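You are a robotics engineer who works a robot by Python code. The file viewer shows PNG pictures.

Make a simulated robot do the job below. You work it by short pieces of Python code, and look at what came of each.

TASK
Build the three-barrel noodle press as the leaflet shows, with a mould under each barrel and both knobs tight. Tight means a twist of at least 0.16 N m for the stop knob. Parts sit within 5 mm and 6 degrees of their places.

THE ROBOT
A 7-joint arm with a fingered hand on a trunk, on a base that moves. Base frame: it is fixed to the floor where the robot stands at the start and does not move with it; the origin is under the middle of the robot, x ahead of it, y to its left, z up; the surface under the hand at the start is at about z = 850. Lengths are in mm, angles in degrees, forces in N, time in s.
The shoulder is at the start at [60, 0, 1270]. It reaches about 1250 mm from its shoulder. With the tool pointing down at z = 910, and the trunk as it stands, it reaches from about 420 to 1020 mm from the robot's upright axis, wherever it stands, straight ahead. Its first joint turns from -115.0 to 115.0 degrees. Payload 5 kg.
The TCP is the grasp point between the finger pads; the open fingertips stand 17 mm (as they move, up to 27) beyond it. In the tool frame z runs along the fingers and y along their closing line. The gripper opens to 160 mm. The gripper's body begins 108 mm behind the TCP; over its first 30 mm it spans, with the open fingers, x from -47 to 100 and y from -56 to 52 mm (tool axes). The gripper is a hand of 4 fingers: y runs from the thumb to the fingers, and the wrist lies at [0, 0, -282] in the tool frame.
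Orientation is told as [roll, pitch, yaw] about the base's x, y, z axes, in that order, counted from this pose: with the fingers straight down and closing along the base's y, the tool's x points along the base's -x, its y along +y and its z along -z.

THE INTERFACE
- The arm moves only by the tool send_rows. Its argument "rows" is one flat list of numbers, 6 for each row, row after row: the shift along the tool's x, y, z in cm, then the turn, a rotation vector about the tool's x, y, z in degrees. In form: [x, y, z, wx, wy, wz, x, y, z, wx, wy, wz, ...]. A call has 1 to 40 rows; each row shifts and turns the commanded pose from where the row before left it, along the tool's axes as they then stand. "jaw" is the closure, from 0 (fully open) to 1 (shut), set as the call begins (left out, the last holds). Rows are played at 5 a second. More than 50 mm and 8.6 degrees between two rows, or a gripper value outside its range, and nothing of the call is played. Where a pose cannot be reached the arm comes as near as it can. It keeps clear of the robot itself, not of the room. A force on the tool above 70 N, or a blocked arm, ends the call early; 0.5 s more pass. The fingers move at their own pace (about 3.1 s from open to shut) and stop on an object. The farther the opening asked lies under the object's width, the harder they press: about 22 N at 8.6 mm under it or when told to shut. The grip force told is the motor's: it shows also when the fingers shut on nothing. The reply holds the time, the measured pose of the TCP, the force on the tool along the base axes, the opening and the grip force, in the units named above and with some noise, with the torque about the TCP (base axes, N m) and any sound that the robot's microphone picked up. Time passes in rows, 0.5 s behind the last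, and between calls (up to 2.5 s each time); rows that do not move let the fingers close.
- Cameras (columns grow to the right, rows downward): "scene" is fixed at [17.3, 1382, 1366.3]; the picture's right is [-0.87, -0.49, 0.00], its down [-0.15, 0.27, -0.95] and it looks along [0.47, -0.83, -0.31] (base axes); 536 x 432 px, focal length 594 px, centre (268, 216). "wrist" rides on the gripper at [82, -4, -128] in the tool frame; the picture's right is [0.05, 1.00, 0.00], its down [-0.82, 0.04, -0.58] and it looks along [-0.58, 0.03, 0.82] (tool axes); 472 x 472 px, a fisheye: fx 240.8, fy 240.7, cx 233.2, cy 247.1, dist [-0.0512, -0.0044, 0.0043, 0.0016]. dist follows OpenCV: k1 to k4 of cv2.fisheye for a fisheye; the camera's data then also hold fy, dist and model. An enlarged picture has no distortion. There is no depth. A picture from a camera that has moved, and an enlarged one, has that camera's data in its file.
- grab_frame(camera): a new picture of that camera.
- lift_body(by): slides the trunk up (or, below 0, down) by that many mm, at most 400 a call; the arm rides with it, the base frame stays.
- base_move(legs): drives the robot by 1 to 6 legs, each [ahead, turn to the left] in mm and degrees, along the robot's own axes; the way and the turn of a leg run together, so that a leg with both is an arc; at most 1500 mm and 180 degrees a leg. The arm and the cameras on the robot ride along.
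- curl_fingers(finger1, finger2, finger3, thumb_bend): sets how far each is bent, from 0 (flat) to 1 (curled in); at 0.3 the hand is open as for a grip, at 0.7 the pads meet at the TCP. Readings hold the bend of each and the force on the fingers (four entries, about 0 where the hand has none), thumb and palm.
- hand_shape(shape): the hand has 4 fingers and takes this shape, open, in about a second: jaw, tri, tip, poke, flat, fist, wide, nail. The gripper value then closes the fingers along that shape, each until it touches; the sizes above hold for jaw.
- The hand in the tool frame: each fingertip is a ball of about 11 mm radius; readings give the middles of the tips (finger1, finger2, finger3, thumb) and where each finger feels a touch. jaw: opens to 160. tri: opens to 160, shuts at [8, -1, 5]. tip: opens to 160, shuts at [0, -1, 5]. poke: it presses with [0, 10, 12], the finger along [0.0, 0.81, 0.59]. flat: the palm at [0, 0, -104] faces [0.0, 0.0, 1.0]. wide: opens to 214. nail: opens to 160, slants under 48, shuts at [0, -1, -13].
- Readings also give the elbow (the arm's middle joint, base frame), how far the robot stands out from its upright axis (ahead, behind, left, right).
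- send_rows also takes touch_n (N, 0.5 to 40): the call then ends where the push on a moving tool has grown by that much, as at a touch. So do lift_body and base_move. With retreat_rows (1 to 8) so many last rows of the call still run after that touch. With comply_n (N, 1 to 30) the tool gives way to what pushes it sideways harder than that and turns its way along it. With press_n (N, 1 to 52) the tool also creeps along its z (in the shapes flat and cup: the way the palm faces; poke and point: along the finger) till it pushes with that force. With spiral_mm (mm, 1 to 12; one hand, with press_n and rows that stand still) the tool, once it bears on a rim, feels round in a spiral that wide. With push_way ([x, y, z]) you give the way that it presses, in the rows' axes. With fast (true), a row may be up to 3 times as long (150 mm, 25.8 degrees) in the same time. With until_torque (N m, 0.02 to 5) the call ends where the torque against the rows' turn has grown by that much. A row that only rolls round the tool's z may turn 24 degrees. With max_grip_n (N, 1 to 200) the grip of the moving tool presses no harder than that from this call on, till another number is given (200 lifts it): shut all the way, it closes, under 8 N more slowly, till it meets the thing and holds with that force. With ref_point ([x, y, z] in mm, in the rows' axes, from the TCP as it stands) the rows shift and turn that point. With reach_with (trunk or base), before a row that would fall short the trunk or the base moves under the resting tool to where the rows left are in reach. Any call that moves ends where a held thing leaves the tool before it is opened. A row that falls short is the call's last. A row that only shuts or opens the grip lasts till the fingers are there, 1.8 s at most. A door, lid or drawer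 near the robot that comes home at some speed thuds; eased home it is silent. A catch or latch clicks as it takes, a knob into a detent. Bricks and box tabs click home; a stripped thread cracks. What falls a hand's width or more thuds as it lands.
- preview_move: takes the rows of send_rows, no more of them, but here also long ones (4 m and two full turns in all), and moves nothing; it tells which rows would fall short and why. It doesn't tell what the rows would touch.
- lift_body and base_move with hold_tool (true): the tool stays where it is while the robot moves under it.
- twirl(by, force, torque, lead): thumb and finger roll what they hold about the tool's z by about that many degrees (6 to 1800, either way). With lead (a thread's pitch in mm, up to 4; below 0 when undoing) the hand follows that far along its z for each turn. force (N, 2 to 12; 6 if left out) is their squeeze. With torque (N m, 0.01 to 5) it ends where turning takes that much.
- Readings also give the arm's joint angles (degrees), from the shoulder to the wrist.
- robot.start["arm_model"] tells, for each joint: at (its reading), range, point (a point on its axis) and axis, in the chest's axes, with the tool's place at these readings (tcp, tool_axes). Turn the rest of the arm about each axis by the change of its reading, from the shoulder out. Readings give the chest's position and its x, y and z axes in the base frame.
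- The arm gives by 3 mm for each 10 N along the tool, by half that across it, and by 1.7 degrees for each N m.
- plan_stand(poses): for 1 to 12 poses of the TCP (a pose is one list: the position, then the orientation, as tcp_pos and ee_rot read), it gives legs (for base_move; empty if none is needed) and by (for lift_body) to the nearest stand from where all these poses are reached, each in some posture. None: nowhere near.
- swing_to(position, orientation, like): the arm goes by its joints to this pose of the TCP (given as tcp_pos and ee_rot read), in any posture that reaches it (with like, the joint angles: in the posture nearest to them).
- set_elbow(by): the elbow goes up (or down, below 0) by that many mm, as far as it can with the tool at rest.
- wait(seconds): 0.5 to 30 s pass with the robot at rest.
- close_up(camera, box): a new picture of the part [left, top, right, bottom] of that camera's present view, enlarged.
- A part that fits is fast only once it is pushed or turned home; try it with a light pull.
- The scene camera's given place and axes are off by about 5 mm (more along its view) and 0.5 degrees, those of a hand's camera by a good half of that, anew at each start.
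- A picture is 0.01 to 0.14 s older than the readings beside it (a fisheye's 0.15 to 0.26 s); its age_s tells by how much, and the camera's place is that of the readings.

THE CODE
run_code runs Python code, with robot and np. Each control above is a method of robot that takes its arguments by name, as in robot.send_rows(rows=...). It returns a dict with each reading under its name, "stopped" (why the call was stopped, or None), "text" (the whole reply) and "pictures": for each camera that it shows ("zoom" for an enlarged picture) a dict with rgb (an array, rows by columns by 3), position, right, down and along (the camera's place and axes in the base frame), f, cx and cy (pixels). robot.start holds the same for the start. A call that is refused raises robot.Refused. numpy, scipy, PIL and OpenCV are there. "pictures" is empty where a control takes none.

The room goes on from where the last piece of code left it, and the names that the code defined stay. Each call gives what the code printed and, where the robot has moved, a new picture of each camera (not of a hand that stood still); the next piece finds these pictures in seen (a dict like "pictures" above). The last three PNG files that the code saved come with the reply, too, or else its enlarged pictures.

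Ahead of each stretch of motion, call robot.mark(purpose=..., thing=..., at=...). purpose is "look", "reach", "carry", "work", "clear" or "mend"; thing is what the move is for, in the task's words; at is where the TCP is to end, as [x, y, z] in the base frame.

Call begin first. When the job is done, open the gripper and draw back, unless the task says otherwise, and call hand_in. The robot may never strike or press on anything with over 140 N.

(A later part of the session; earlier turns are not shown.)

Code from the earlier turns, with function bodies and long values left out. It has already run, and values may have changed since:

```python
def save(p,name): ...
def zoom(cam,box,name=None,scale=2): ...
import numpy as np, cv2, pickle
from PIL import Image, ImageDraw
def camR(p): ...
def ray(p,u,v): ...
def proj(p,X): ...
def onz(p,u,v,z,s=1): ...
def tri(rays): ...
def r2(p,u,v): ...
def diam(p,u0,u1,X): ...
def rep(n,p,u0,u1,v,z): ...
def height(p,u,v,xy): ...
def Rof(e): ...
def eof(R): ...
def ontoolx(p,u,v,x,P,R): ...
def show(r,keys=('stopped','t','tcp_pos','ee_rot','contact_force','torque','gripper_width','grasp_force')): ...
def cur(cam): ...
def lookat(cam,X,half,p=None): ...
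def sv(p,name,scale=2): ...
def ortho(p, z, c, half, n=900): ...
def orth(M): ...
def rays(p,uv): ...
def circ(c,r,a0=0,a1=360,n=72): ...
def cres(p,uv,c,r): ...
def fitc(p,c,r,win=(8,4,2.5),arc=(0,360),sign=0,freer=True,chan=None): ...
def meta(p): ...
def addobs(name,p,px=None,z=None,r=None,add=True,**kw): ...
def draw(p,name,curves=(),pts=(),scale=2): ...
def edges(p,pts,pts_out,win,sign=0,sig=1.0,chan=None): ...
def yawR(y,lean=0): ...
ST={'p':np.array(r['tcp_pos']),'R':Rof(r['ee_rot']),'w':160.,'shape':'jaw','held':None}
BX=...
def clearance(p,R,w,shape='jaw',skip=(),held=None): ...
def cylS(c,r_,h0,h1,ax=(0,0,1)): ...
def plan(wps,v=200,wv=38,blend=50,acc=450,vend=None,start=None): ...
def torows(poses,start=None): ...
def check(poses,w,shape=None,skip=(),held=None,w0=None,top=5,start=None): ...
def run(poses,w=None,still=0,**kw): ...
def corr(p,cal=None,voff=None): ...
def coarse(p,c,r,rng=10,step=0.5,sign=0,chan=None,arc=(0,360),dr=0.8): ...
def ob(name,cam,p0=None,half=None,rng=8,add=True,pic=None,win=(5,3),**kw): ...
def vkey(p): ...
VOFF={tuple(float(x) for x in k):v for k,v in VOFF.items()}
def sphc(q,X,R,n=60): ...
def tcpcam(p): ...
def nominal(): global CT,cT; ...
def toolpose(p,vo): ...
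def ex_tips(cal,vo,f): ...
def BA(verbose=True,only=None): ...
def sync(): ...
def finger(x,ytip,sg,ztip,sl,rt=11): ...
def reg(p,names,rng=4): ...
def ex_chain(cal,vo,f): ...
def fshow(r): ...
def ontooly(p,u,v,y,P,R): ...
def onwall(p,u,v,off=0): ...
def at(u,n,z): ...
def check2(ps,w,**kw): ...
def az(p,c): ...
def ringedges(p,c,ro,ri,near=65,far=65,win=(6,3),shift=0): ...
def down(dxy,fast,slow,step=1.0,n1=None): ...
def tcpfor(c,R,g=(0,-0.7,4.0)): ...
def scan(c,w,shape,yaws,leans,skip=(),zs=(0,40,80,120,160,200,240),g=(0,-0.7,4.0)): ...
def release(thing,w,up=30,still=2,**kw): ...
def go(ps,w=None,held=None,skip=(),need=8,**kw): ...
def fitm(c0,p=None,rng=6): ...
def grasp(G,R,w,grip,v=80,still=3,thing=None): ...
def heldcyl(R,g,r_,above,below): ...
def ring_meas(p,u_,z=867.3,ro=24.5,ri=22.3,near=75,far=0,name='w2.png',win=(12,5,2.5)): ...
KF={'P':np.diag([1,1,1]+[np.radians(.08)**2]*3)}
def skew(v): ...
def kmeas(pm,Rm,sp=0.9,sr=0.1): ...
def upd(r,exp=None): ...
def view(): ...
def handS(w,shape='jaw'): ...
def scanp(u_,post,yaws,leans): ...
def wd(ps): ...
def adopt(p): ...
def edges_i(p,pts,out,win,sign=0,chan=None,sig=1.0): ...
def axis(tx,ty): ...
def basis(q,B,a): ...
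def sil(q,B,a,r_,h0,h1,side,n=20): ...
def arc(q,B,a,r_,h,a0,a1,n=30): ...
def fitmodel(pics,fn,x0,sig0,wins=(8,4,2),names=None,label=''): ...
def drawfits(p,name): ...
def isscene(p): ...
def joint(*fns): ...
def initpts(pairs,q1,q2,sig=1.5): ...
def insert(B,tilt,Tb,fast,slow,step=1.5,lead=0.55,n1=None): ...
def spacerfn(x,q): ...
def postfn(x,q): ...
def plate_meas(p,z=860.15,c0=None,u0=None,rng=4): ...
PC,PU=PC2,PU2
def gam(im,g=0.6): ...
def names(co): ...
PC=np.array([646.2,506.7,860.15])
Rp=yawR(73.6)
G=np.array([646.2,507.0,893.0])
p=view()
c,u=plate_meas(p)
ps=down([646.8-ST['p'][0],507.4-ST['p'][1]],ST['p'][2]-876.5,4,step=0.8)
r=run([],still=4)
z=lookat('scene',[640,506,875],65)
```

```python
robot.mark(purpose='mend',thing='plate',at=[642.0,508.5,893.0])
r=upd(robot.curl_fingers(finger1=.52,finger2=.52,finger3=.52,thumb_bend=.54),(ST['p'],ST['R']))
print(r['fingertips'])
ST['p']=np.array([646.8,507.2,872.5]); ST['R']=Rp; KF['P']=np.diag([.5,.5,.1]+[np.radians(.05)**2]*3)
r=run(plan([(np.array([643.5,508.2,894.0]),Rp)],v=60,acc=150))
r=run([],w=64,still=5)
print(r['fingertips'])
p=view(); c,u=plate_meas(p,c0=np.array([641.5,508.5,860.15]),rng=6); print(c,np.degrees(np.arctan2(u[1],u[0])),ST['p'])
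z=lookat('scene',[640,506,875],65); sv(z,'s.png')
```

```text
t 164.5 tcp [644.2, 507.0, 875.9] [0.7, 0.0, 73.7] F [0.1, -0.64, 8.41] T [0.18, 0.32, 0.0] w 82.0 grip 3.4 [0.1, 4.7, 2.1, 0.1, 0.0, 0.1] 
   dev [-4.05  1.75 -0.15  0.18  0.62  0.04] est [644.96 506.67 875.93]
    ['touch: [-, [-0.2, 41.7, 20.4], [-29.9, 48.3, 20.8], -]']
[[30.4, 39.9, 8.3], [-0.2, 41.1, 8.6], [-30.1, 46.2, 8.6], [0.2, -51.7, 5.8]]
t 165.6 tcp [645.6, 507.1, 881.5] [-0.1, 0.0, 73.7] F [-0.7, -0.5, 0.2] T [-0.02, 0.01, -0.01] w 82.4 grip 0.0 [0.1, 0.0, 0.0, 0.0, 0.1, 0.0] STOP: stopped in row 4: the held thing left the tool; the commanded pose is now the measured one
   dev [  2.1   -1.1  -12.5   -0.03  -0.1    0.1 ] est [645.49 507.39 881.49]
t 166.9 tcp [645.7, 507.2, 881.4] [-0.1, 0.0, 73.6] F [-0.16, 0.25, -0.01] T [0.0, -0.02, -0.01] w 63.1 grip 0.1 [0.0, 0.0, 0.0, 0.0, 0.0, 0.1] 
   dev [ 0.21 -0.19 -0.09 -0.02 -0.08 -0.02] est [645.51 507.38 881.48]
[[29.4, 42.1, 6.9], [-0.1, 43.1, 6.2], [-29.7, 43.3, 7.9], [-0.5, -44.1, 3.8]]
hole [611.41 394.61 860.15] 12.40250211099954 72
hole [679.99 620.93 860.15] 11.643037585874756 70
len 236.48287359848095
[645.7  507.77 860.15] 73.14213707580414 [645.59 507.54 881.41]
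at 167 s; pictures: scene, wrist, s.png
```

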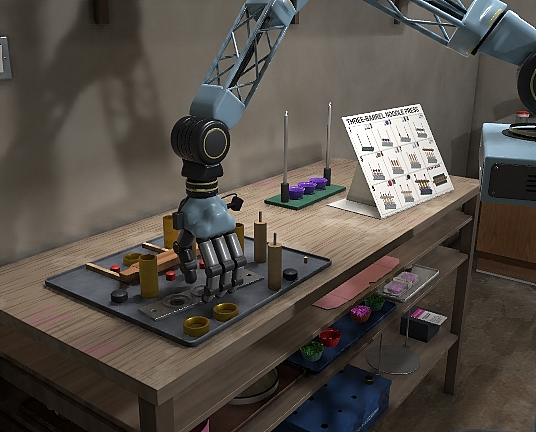

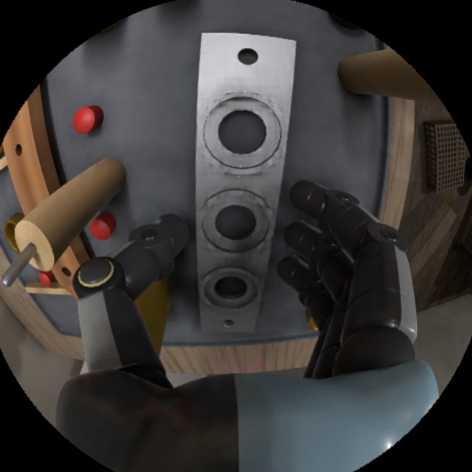

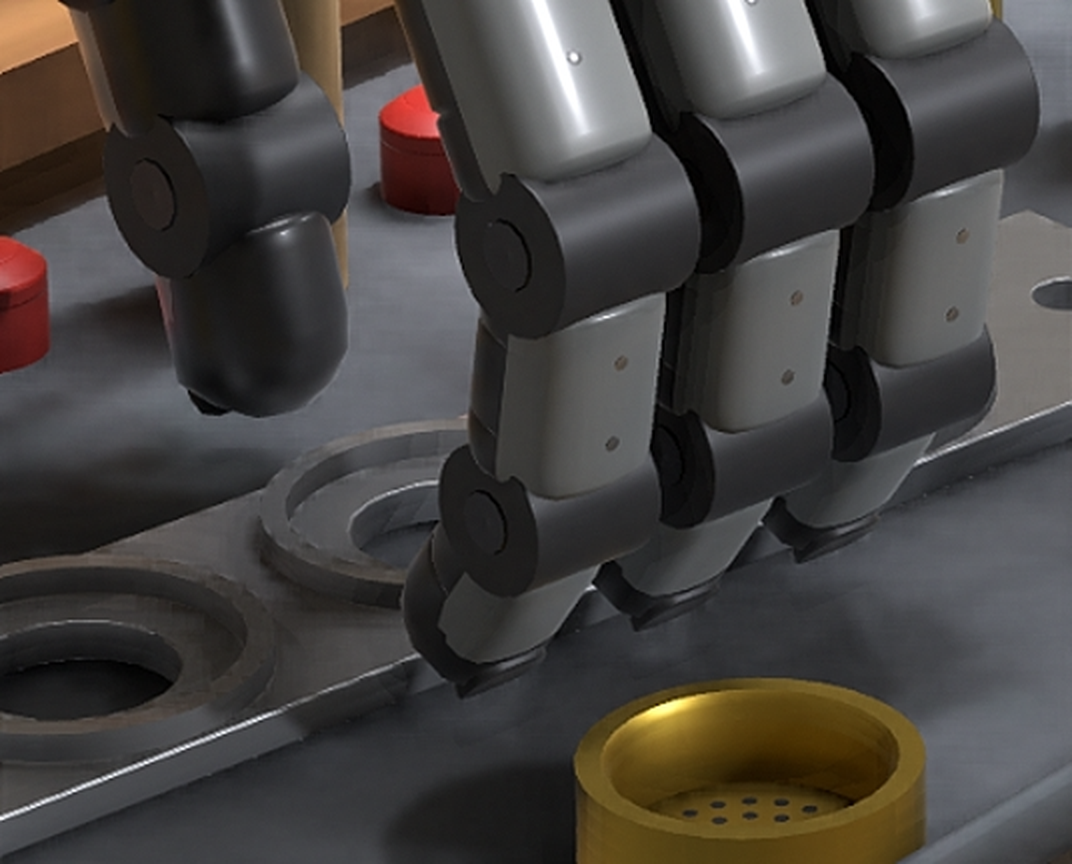

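```python
Rq=yawR(73.2)
robot.mark(purpose='reach',thing='plate',at=[645.6,507.7,874.3])
p_=ST['p'].copy()
ps=[(np.array([645.6,507.7,z_]),Rq) for z_ in (879,876.5,875.7,875.1,874.5,874.0,873.5,873.0,872.5,872.0)]
r=run(ps,touch_n=1.0)
r=run([],still=3); print(r['fingertips'])
```

```text
t 168.8 tcp [645.0, 506.9, 873.1] [0.0, -0.1, 73.2] F [0.5, 0.2, 0.6] T [-0.01, 0.02, 0.0] w 63.0 grip 0.1 [0.1, 0.0, 0.0, 0.1, 0.0, 0.0] STOP: stopped in row 7: the force on the tool changed by as much as was asked; the commanded pos
   dev [-0.6  -0.8   1.1   0.1  -0.03  0.  ] est [645.41 507.44 873.1 ]
t 169.4 tcp [645.0, 506.9, 873.1] [0.0, -0.1, 73.2] F [-0.19, 0.15, -0.12] T [0.04, 0.05, -0.02] w 63.0 grip 0.0 [0.1, 0.0, 0.0, 0.0, 0.0, 0.1] 
   dev [-0.41 -0.54  0.    0.   -0.   -0.  ] est [645.4  507.42 873.1 ]
[[29.4, 42.1, 6.9], [-0.1, 43.1, 6.2], [-29.7, 43.3, 7.9], [-0.5, -44.1, 3.8]]
at 169 s; pictures: scene, wrist
```

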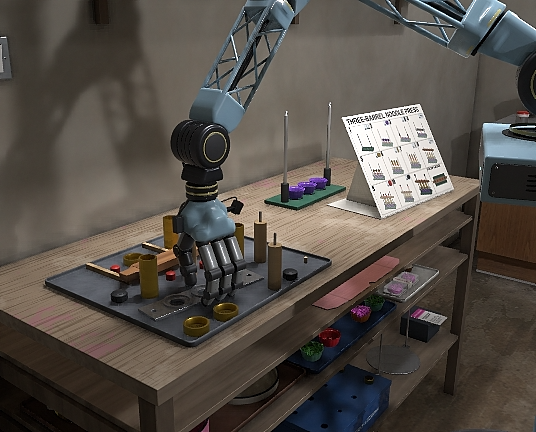

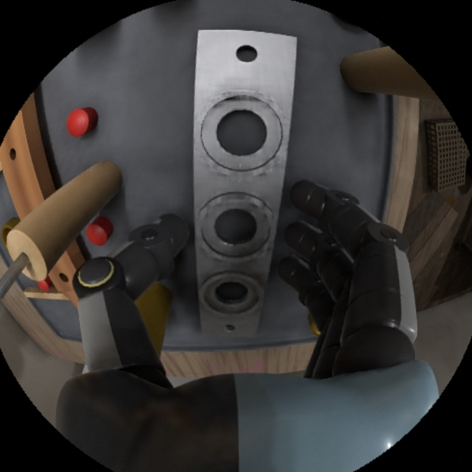

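```python
r=run([],w=0,still=10,max_grip_n=200); print(r['fingertips'],r['bend'])
z=lookat('scene',[640,506,875],65); sv(z,'s.png')
```

```text
t 172.2 tcp [646.0, 506.8, 875.4] [0.1, -0.1, 73.2] F [-0.17, 0.15, 1.68] T [-0.01, 0.0, -0.03] w 47.2 grip 4.9 [1.7, 2.3, 1.0, 0.0, 4.9, 0.1] 
   dev [ 0.6  -0.62  2.3   0.03  0.09  0.  ] est [645.42 507.39 873.34]
    ['touch: [[29.7, 28.1, 14.1], [0.0, 27.5, 10.9], [-30.4, 28.4, 14.1], [-0.2, -28.7, 10.4]]']
[[30.0, 33.4, 7.2], [0.4, 35.3, 7.4], [-29.2, 34.0, 6.9], [-0.2, -36.4, 4.2]] [0.58, 0.58, 0.59, 0.58]
at 172 s; pictures: scene, wrist, s.png
```

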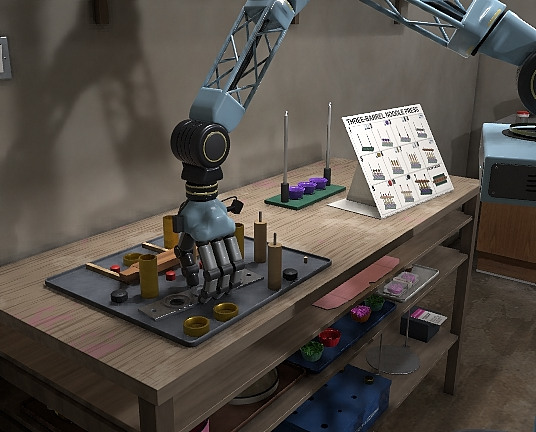

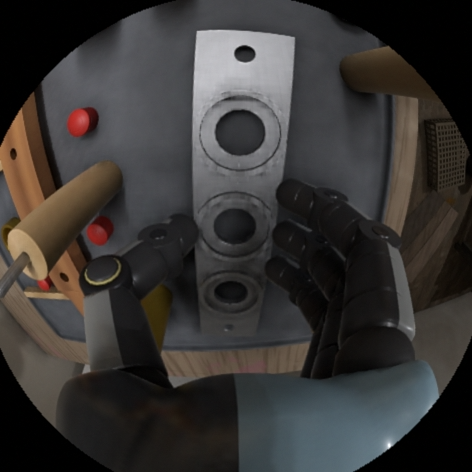

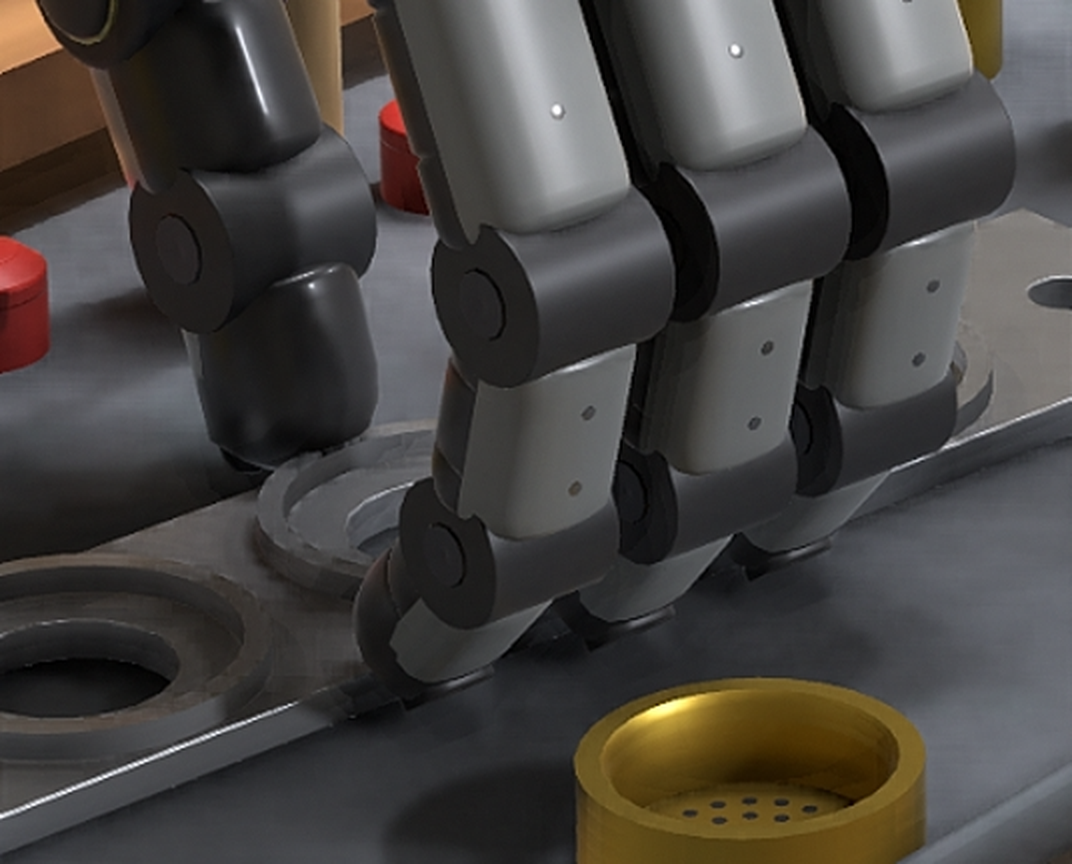

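```python
robot.mark(purpose='carry',thing='plate',at=(ST['p']+[0,0,3]).tolist())
for k in range(4):
    r=run([(ST['p']+[0,0,0.6],ST['R'])],still=7); print(r['fingertips'])
    if r['stopped'] or r['gripper_width']<43: break
z=lookat('scene',[640,506,875],65); sv(z,'s.png')
```

```text
t 173.9 tcp [644.6, 506.5, 874.6] [0.1, -0.1, 73.2] F [0.5, -0.23, 2.17] T [-0.01, 0.03, 0.0] w 46.7 grip 4.8 [1.5, 2.0, 0.8, 0.1, 4.3, 0.1] 
   dev [-0.82 -0.89  0.66  0.03  0.08  0.  ] est [645.39 507.36 874.01]
    ['touch: [[29.5, 28.3, 15.1], [-0.8, 27.4, 11.1], [-30.4, 28.9, 15.4], [-0.8, -27.4, 10.6]]']
[[30.2, 33.0, 7.5], [0.4, 35.3, 7.4], [-29.4, 33.9, 5.8], [-0.2, -36.4, 4.2]]
t 175.6 tcp [644.6, 506.5, 874.6] [0.1, -0.1, 73.2] F [0.4, -0.34, 2.14] T [0.01, 0.01, 0.01] w 46.7 grip 5.1 [1.4, 2.1, 0.8, 0.0, 4.3, 0.1] 
   dev [-0.79 -0.86 -0.01  0.03  0.07  0.  ] est [645.36 507.32 874.61]
    ['touch: [[29.3, 27.8, 14.8], [-0.2, 27.0, 11.4], [-30.0, 29.4, 15.2], [0.3, -27.5, 11.0]]']
[[30.2, 33.0, 7.5], [0.4, 35.3, 7.4], [-29.4, 33.9, 5.8], [-0.2, -36.4, 4.2]]
t 177.3 tcp [645.8, 507.2, 877.1] [0.0, -0.1, 73.2] F [0.64, -0.22, 2.35] T [0.0, 0.04, -0.03] w 45.9 grip 5.6 [1.2, 2.0, 0.5, 0.1, 3.9, 0.1] 
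   dev [ 0.44 -0.12  1.89 -0.01 -0.03 -0.  ] est [645.37 507.32 875.36]
    ['touch: [[30.2, 27.8, 14.9], [0.5, 26.8, 10.9], [-29.5, 29.6, 14.6], [0.8, -28.0, 11.4]]']
[[30.2, 31.8, 6.4], [0.4, 35.3, 7.4], [-29.4, 33.9, 5.8], [-0.7, -36.2, 4.0]]
t 179.0 tcp [646.2, 506.0, 878.5] [0.0, -0.1, 73.2] F [0.18, -0.34, 3.03] T [-0.01, -0.03, 0.03] w 42.7 grip 5.1 [0.6, 2.7, 0.3, 0.0, 3.3, 0.1] 
   dev [ 0.83 -1.32  2.54 -0.   -0.03 -0.  ] est [645.41 507.26 876.16]
    ['touch: [[26.8, 27.9, 17.7], [-1.2, 27.4, 12.6], [-35.0, 28.8, 18.0], [-0.4, -28.8, 12.9]]']
[[30.4, 29.5, 5.8], [-0.3, 32.9, 6.0], [-30.1, 29.7, 6.1], [0.3, -33.4, 4.5]]
at 179 s; pictures: scene, wrist, s.png
```

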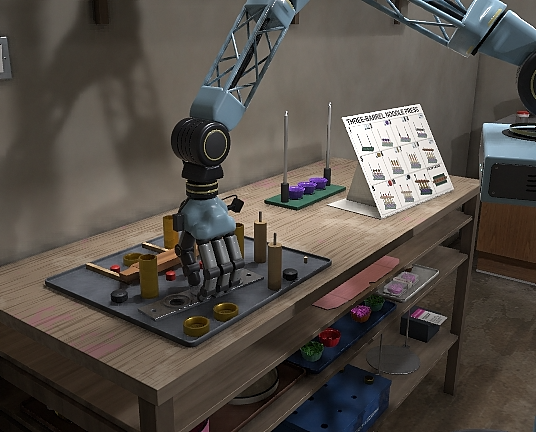

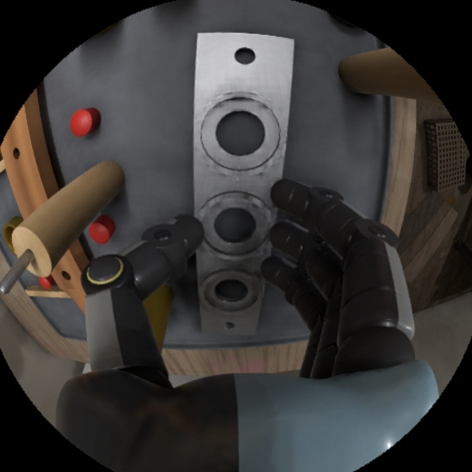

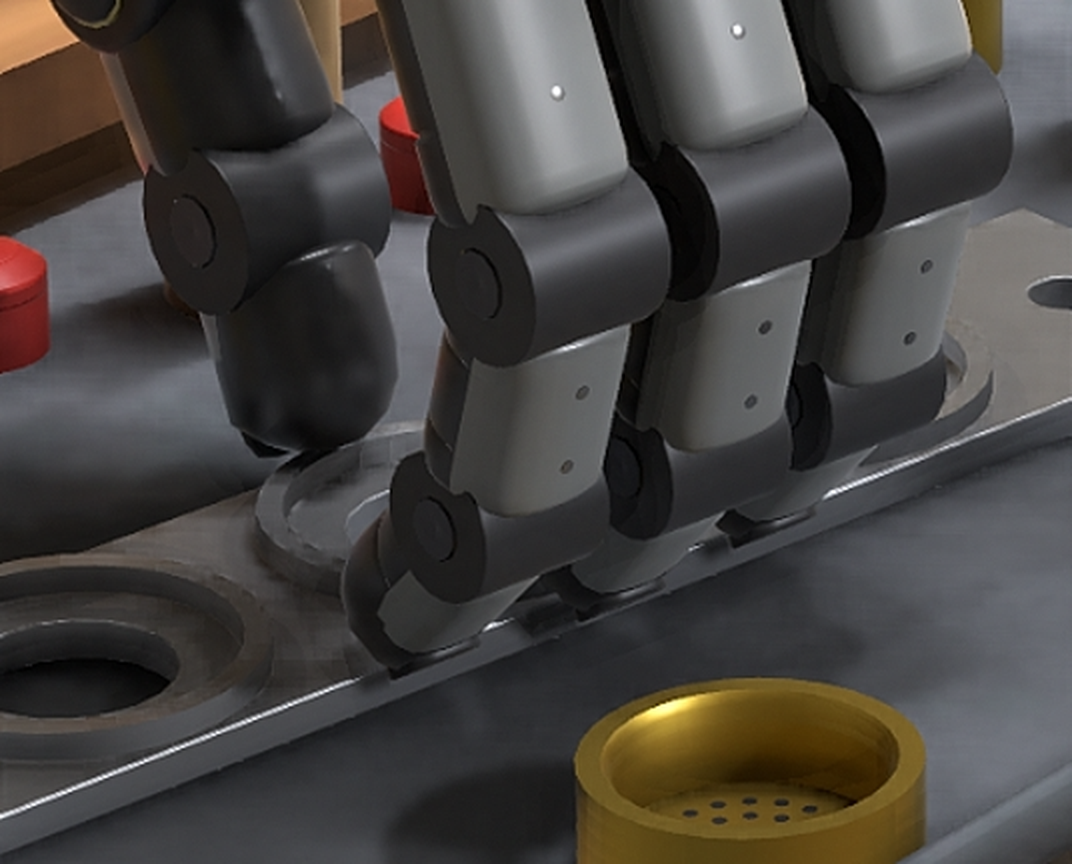

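```python
for du in (0,6,12,18):
  for zz in (895,905,920):
    c=PC+PU*du; c[2]=zz; o={}
    for w in (60,100,130,160):
        for sh in('tip','jaw'):
            for n,d in clearance(c,Rp,w,sh,skip=('plate','floor')).items(): o[n]=min(o.get(n,99),d)
    print(du,zz,[(n,round(float(d),1)) for n,d in sorted(o.items(),key=lambda x:x[1])[:3]])
z1,c1_,rr,uv=ob('d1','scene',add=False)
# nail geometry from the last picture
z=lookat('scene',[640,506,875],65); q=corr(z)
def px2tool(u,v,xt,s=2):
    o,d=ray(q,u/s,v/s); o=ST['R'].T@(o-ST['p']); d=ST['R'].T@d; return o+d*(xt-o[0])/d[0]
for nm,(u,v),xt in [('f3 nail near',(397,674),-37.5),('f3 nail far',(478,648),-22.5),('f2 near',(580,619),-7.5),('f2 far',(662,587),7.5),('f3 DIP',(433,528),-43),('f3 PIP',(480,285),-44),('th nail',(257,457),-8.5),('th IP',(192,232),-15)]:
    print(nm,px2tool(u,v,xt))
```

```text
0 895 [('d1', 7.0), ('c1', 8.5), ('pC', 9.4)]
0 905 [('pC', 9.4), ('d1', 17.0), ('c1', 18.3)]
0 920 [('pC', 9.4), ('pCp', 20.6), ('d1', 32.0)]
6 895 [('d1', 7.0), ('c1', 8.2), ('pC', 15.2)]
6 905 [('pC', 15.2), ('d1', 17.0), ('c1', 18.1)]
6 920 [('pC', 15.2), ('pCp', 26.3), ('d1', 32.0)]
12 895 [('d1', 7.0), ('c1', 8.3), ('pC', 21.1)]
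12 905 [('d1', 17.0), ('c1', 18.2), ('pC', 21.1)]
12 920 [('pC', 21.1), ('d1', 32.0), ('pCp', 32.2)]
18 895 [('d1', 7.0), ('c1', 9.2), ('bar', 24.2)]
18 905 [('d1', 17.0), ('c1', 18.8), ('pC', 26.9)]
18 920 [('pC', 26.9), ('bL', 30.7), ('d1', 32.0)]
d1       [559.63 562.25 870.35] d=45.90 n=70 sd=0.19 off [-0.02 -0.08]
f3 nail near [-37.5   34.97  13.48]
f3 nail far [-22.5   33.55  15.14]
f2 near [-7.5  37.16 14.47]
f2 far [ 7.5  36.67 14.73]
f3 DIP [-43.    51.11 -15.63]
f3 PIP [-44.    63.92 -55.1 ]
th nail [ -8.5  -35.07  14.21]
th IP [-15.   -39.77 -21.29]
at 179 s; pictures: 399_zoom.png, 401_zoom.png
```

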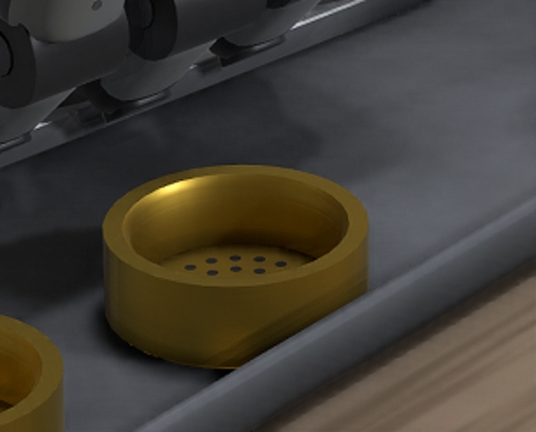

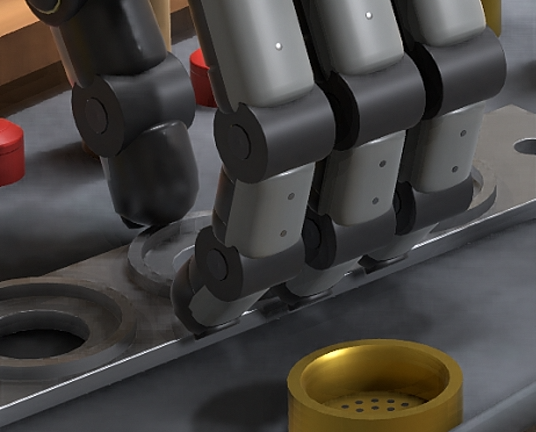

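```python
robot.mark(purpose='mend',thing='plate',at=[646.5,510.5,910.0])
r=run([(ST['p'],ST['R'])]+plan([(np.array([646.5,510.5,910.0]),Rq)],v=70,acc=200),w=70)
if ST['p'][2]<905: r=run(plan([(np.array([646.5,510.5,910.0]),Rq)],v=70,acc=200))
r=upd(robot.hand_shape(shape='nail'),(ST['p'],ST['R'])); print(r['fingertips'])
r=run([],w=57,still=12); print(r['fingertips'],r['bend'])
zs=lookat('scene',ST['p']+[-12,5,0],65); sv(zs,'s.png'); pw=view(); sv(pw,'w.png')
```

```text
t 181.2 tcp [647.0, 510.5, 908.4] [0.0, -0.1, 73.2] F [0.4, -0.3, 0.3] T [0.03, 0.03, 0.01] w 69.7 grip 0.0 [0.0, 0.1, 0.1, 0.0, 0.0, 0.0] 
   dev [ 0.5   0.   -1.6   0.1  -0.03  0.  ] est [646.63 510.49 909.36]
t 182.1 tcp [646.9, 510.4, 908.4] [0.0, -0.1, 73.2] F [-0.1, -0.8, -0.3] T [-0.02, 0.01, -0.01] w 160.1 grip 0.1 [0.0, 0.0, 0.1, 0.0, 0.1, 0.0] 
   dev [ 0.27 -0.09 -0.96  0.06 -0.02  0.  ] est [646.64 510.48 909.32]
[[30.3, 118.3, -8.9], [0.0, 90.0, 8.2], [-30.1, 120.6, -12.2], [0.1, -90.7, 4.8]]
t 186.7 tcp [647.0, 510.3, 908.4] [0.0, -0.1, 73.2] F [-0.1, -0.17, -0.12] T [0.01, 0.03, 0.01] w 56.1 grip 0.1 [0.1, 0.0, 0.1, 0.0, 0.0, 0.0] 
   dev [ 0.36 -0.18 -0.92  0.06 -0.02  0.  ] est [646.65 510.48 909.27]
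[[29.6, 125.7, -14.3], [-0.1, 38.8, -4.7], [-29.7, 125.5, -15.5], [0.1, -40.9, -6.3]] [0.01, 0.58, 0.01, 0.42]
at 187 s; pictures: scene, wrist, s.png, w.png
```

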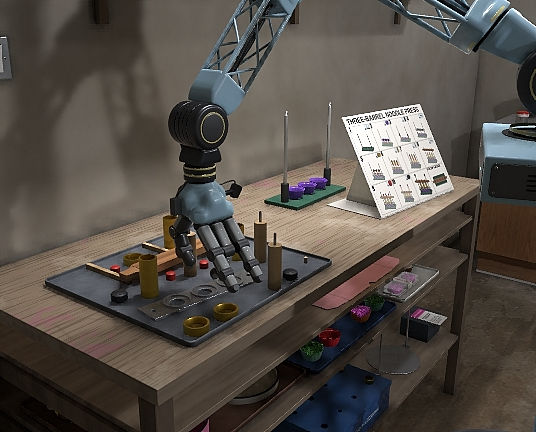

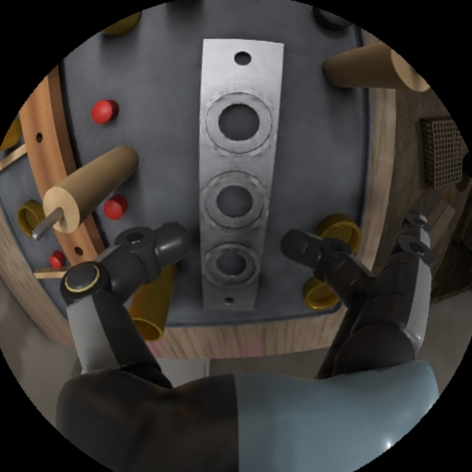

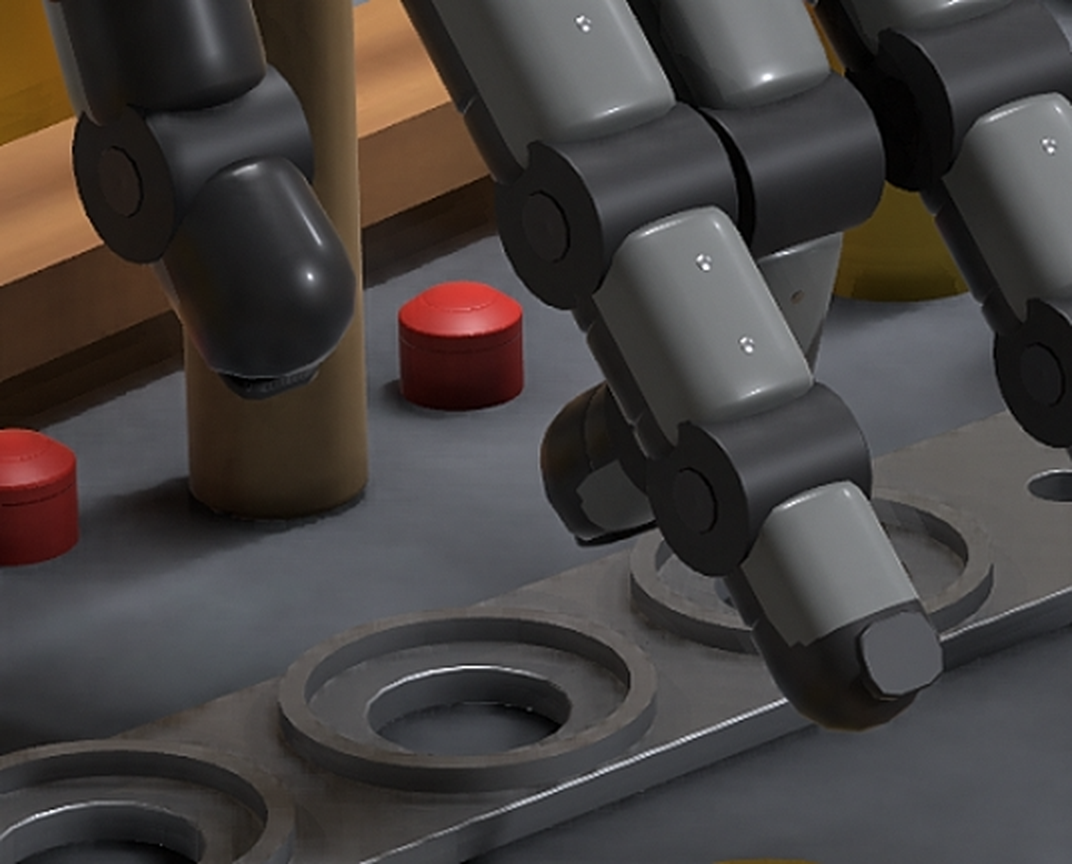

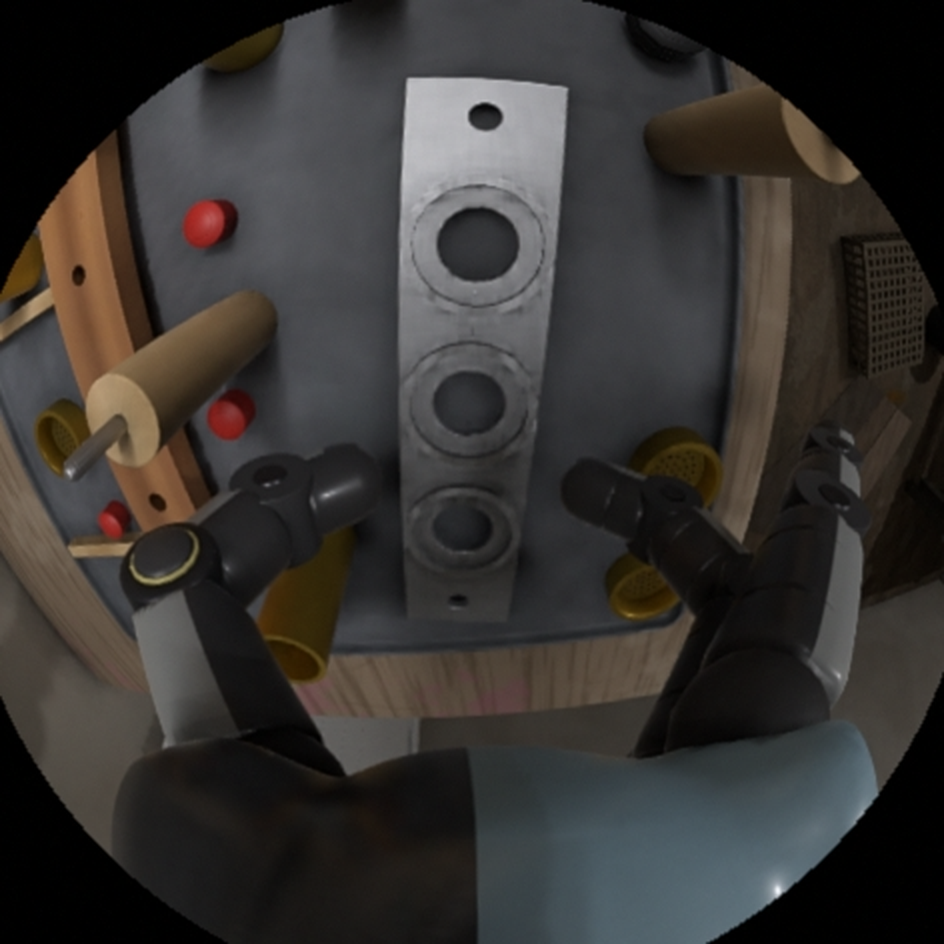

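```python
for j in robot.start['arm_model']['joints'] if 'joints' in robot.start['arm_model'] else [robot.start['arm_model']]: print(j)
P_=ST['p'];R_=ST['R']
zs=[lookat('scene',[935,470,857],30),lookat('scene',[548,675,857],35),lookat('wrist',[690,655,857],40,pw),lookat('wrist',[518,430,857],35,pw)]
def sheet(zs,name,g=0.65,n=2,sz=700):
    ims=[gam(Image.fromarray(z['rgb']).resize((sz,int(sz*z['rgb'].shape[0]/z['rgb'].shape[1])),Image.LANCZOS),g) for z in zs]
    hs=[max(i.height for i in ims[k:k+n]) for k in range(0,len(ims),n)]
    Wd=Image.new('RGB',(sz*n,sum(hs)))
    for i,im in enumerate(ims): Wd.paste(im,((i%n)*sz,sum(hs[:i//n])))
    Wd.save(name)
sheet(zs,'t.png')
zn=[lookat('scene',P_+R_@[0,-42,-6],24),lookat('scene',P_+R_@[-30,122,-18],26),lookat('wrist',P_+R_@[0,-48,-8],28,pw),lookat('wrist',P_+R_@[0,46,-6],28,pw)]
sheet(zn,'u.png',0.55)
```

```text
{'at': [16.81, 22.66, 28.38, 113.1, -14.31, 47.63, -70.57], 'range': [[-112.0, 112.0], [-18.0, 155.0], [-147.0, 147.0], [2.0, 147.0], [-164.0, 164.0], [-115.0, 115.0], [-172.0, 172.0]], 'point': [[59.9, -0.1, -99.9], [59.9, -0.1, 0.1], [115.1, -16.8, 138.3], [283.5, -46.2, 446.1], [416.4, -10.6, 377.7], [634.7, 66.6, 166.5], [634.7, 66.7, 96.5]], 'axis': [[0.0001, 0.0001, -1.0], [0.2892, 0.9573, 0.0001], [0.3688, -0.1115, 0.9228], [-0.1655, 0.969, 0.1832], [0.6966, 0.2464, -0.6738], [-0.3329, 0.943, 0.0006], [-0.0001, 0.0006, -1.0]], 'slides': [False, False, False, False, False, False, False], 'tcp': [634.6, 66.8, -115.2], 'tool_axes': [[-1.0, -0.0003, 0.0001], [-0.0003, 1.0, 0.0006], [-0.0001, 0.0006, -1.0]]}
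at 187 s; pictures: t.png, u.png
```

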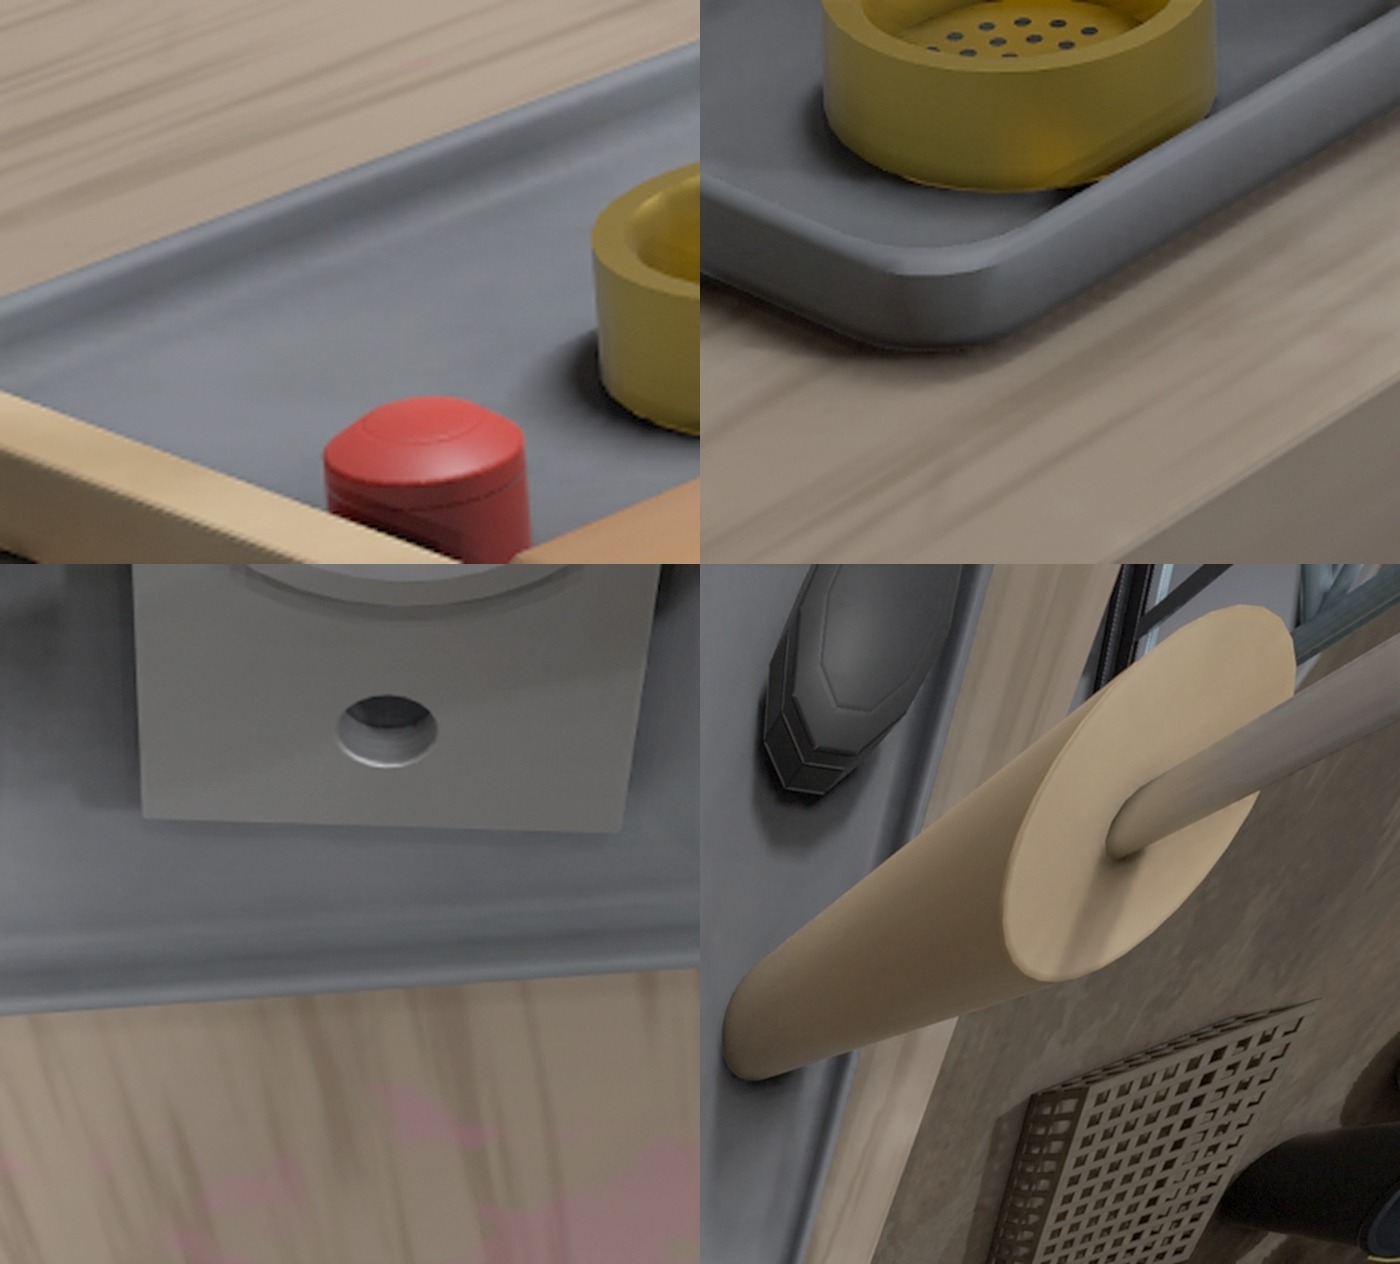

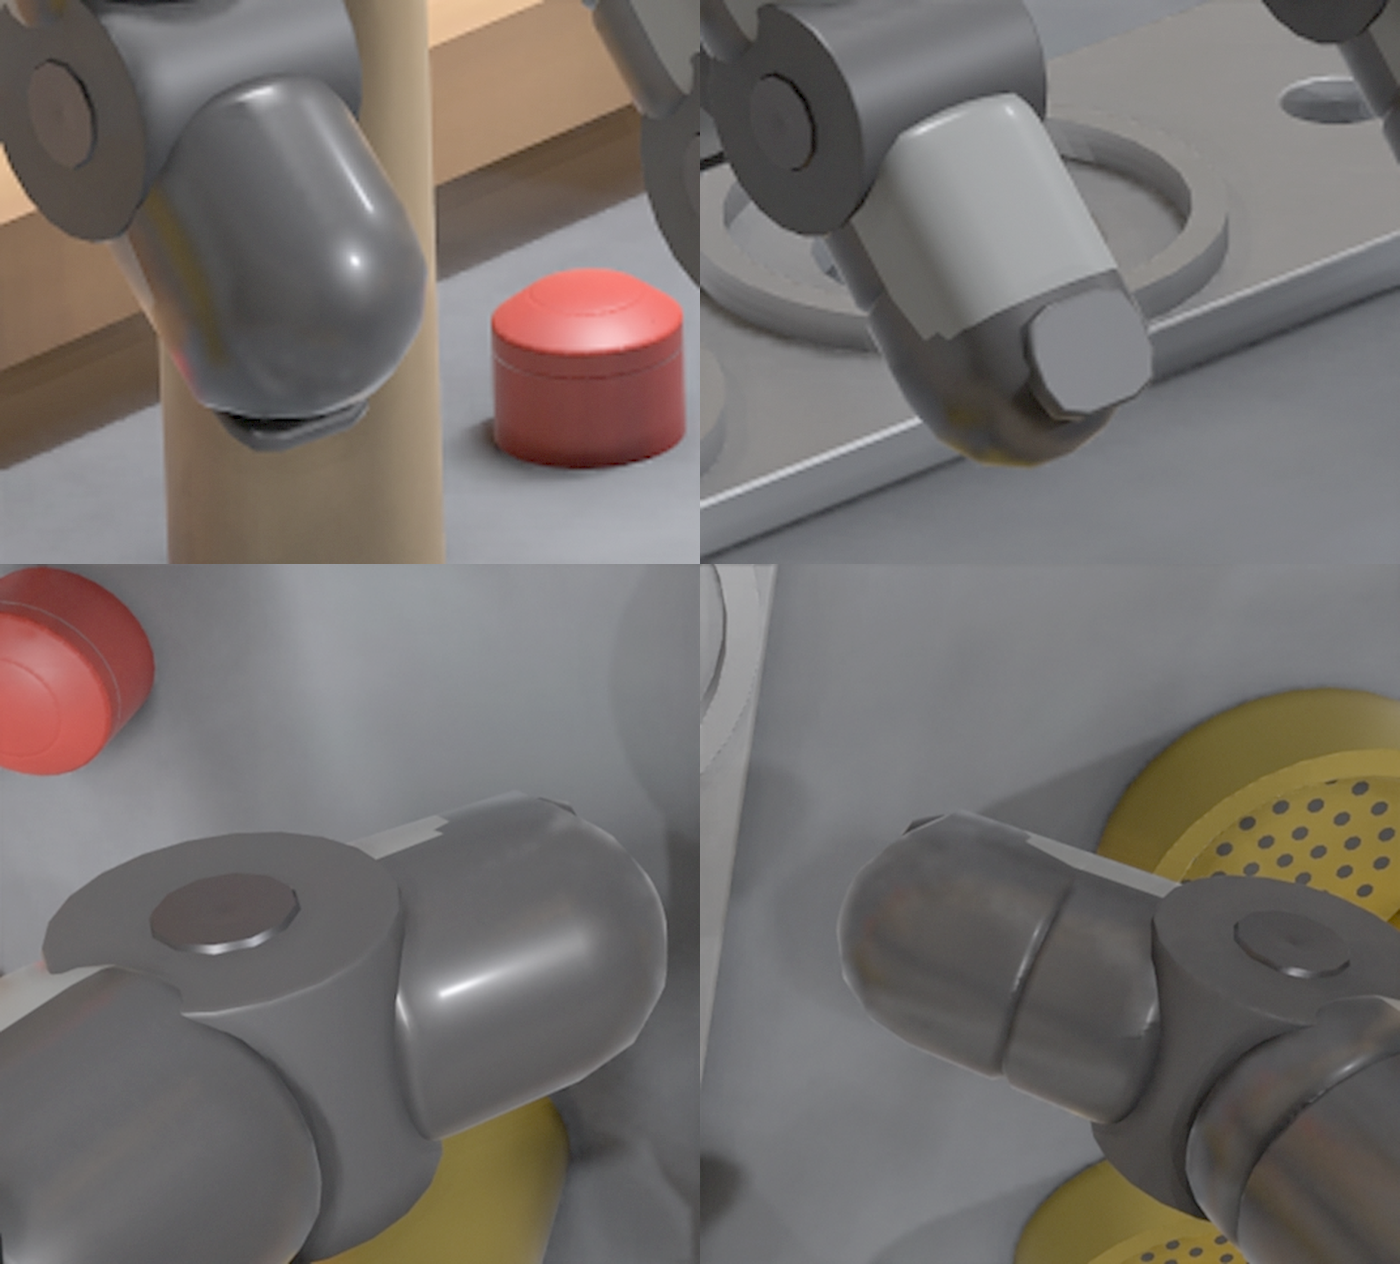

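```python
def px2t(z,u,v,xt,s):
    q=corr(z); o,d=ray(q,u/s,v/s)
    if not isscene(z):
        Pt,Rt=toolpose(z if False else pw,VOFF)
    else: Pt,Rt=ST['p'],ST['R']
    o=Rt.T@(o-Pt); d=Rt.T@d; return o+d*(xt-o[0])/d[0]
for z in zn: print(z['rgb'].shape)
sw=700/zn[2]['rgb'].shape[1]; ss=700/zn[0]['rgb'].shape[1]
for xt in (12,14,16): print('thumb IP',xt,px2t(zn[2],225,912-564,xt,sw),'f2 DIP',px2t(zn[3],1293-700,943-564,xt-1,sw))
for xt in (6,8): print('thumb nail',px2t(zn[2],570,806-564,xt,sw),'f2 nail',px2t(zn[3],908-700,828-564,xt-1,sw))
print('scene thumb IP',px2t(zn[0],62,113,-14,ss),'nail',px2t(zn[0],256,450,-6,ss),px2t(zn[0],360,422,6,ss))
print('scene f3 DIP',px2t(zn[1],782-700,122,-43,ss),'nail front',px2t(zn[1],1078-700,415,-35,ss),px2t(zn[1],1147-700,382,-25,ss),'back',px2t(zn[1],1038-700,305,-35,ss),px2t(zn[1],1097-700,280,-25,ss))
# ball outlines
def ballc(z,c,r):
    q=corr(z); Pt,Rt=(ST['p'],ST['R']); X=Pt+Rt@np.array(c,float); a=X-q['position']; a/=np.linalg.norm(a); e1=np.cross(a,[0,0,1]); e1/=np.linalg.norm(e1); e2=np.cross(a,e1)
    return np.array([X+r*(e1*np.cos(t)+e2*np.sin(t)) for t in np.linspace(0,2*np.pi,200)])
ims=[]
for z,c,r_ in [(zn[0],[0,-40.9,-6.3],13),(zn[1],[-30,125.6,-15],11),(zn[2],[0,-40.9,-6.3],13),(zn[3],[0,38.8,-4.7],11)]:
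    im=z['rgb'].copy(); uv=proj(corr(z),ballc(z,c,r_)).round().astype(int)
    for u_,v_ in uv:
        if 0<=v_<im.shape[0] and 0<=u_<im.shape[1]: im[v_,u_]=[0,255,0]
    ims.append({'rgb':im})
sheet(ims,'u.png',0.55)
```

```text
(432, 536, 3)
(432, 536, 3)
(472, 472, 3)
(472, 472, 3)
thumb IP 12 [ 12.   -59.89 -19.78] f2 DIP [ 11.    60.63 -18.98]
thumb IP 14 [ 14.   -58.44 -22.75] f2 DIP [ 13.    58.85 -21.94]
thumb IP 16 [ 16.   -56.98 -25.72] f2 DIP [ 15.    57.08 -24.89]
thumb nail [  6.   -39.26   9.42] f2 nail [ 5.   35.76  6.43]
thumb nail [  8.   -38.43   5.94] f2 nail [ 7.   34.73  3.07]
scene thumb IP [-14.   -57.3  -22.93] nail [ -6.   -39.32   8.39] [  6.   -38.94   8.88]
scene f3 DIP [-43.   109.38 -34.71] nail front [-35.   139.01 -14.41] [-25.   136.62 -13.51] back [-35.   133.89 -23.06] [-25.   130.13 -21.02]
at 187 s; pictures: u.png
```

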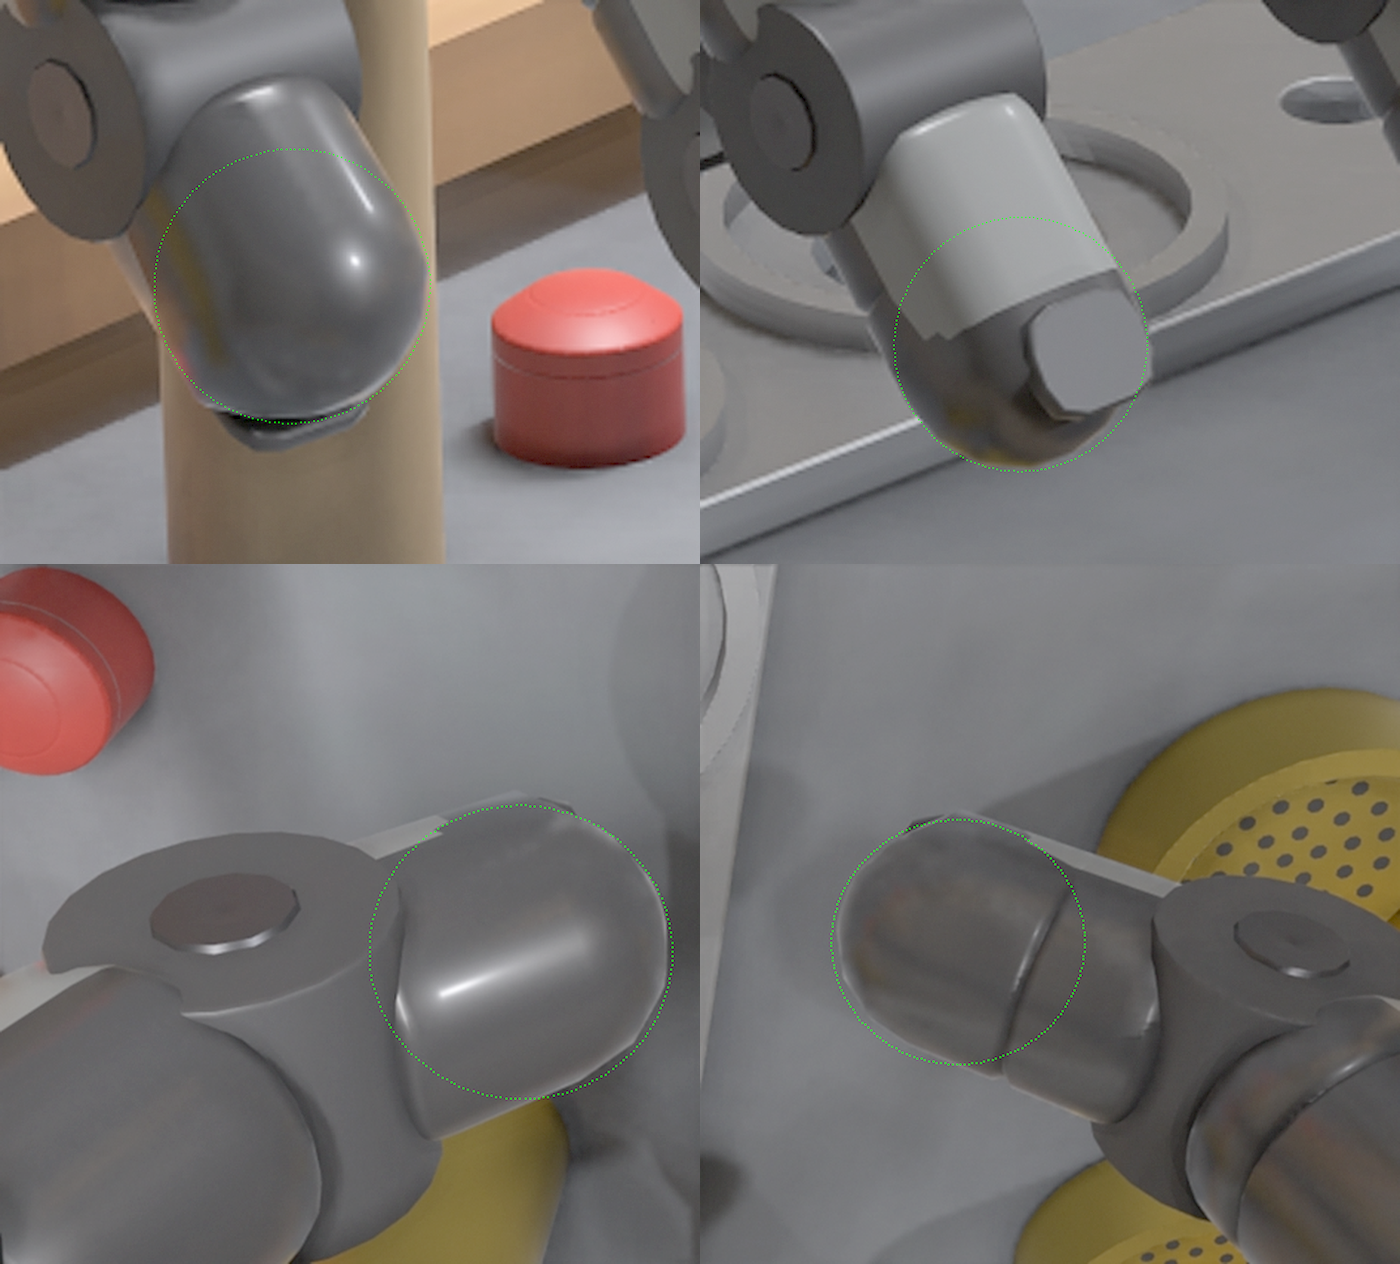

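```python
sc=cur('scene'); qs=corr(sc)
for uv_ in [(315,780),(2,600),(2,535),(150,688)]: print('table edge',onz(qs,*uv_,850,2))
p=view(); PC,PU=plate_meas(p,c0=np.array([645.7,507.8,860.15])); PL=np.array([-PU[1],PU[0],0]); pa=np.degrees(np.arctan2(PU[1],PU[0])); print(PC,pa)
BX['plate']=((PC-PU*133)[:2],(PC+PU*133)[:2],29,854,864.1)
Rx=yawR(pa+90); G=PC-PU*1.0; G[2]=905
Rh=yawR(pa+45)
ps=plan([(np.array([*ST['p'][:2],992]),yawR(pa+8),25),(np.array([*G[:2],995]),yawR(pa+82),25),(G,Rx)],v=140,wv=60)
check(ps,108,shape='tip',skip=('floor',))
rows=torows(ps); print(np.abs(np.array(rows).reshape(-1,6)).max(0))
print(robot.preview_move(rows=rows)['text'])
ps2=ps+plan([(np.array([*G[:2],871]),Rx),(G+PU*200+[0,0,-20],Rx)],start=ps[-1])
print(robot.preview_move(rows=torows(ps2))['text'])
```

```text
table edge [525.73 799.47 850.  ]
table edge [979.24 717.71 850.  ]
table edge [1116.28  612.01  850.  ]
table edge [730.09 765.38 850.  ]
hole [612.41 394.11 860.15] 12.383217515134408 72
hole [680.04 620.15 860.15] 11.62681432668347 69
len 235.94001734476802
[646.22 507.13 860.15] 73.34293343471819
14 rows; clearance [('pA', (12.9, 11)), ('pAp', (19.1, 10)), ('pC', (23.3, 0)), ('plate', (23.9, 13)), ('pCp', (28.4, 0))]
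[ 0.08  0.06  2.72  0.    0.01 11.65]
every row is in reach
fingertips at the last pose, as now bent (base frame): [[639.0, 376.0, 921.0], [635.0, 467.0, 911.0], [582.0, 393.0, 921.0], [658.0, 544.0, 913.0]]
every row is in reach
fingertips at the last pose, as now bent (base frame): [[696.0, 568.0, 901.0], [692.0, 659.0, 891.0], [639.0, 585.0, 901.0], [715.0, 736.0, 893.0]]
at 187 s; pictures: scene, wrist, 423_zoom.png, 424_zoom.png
```

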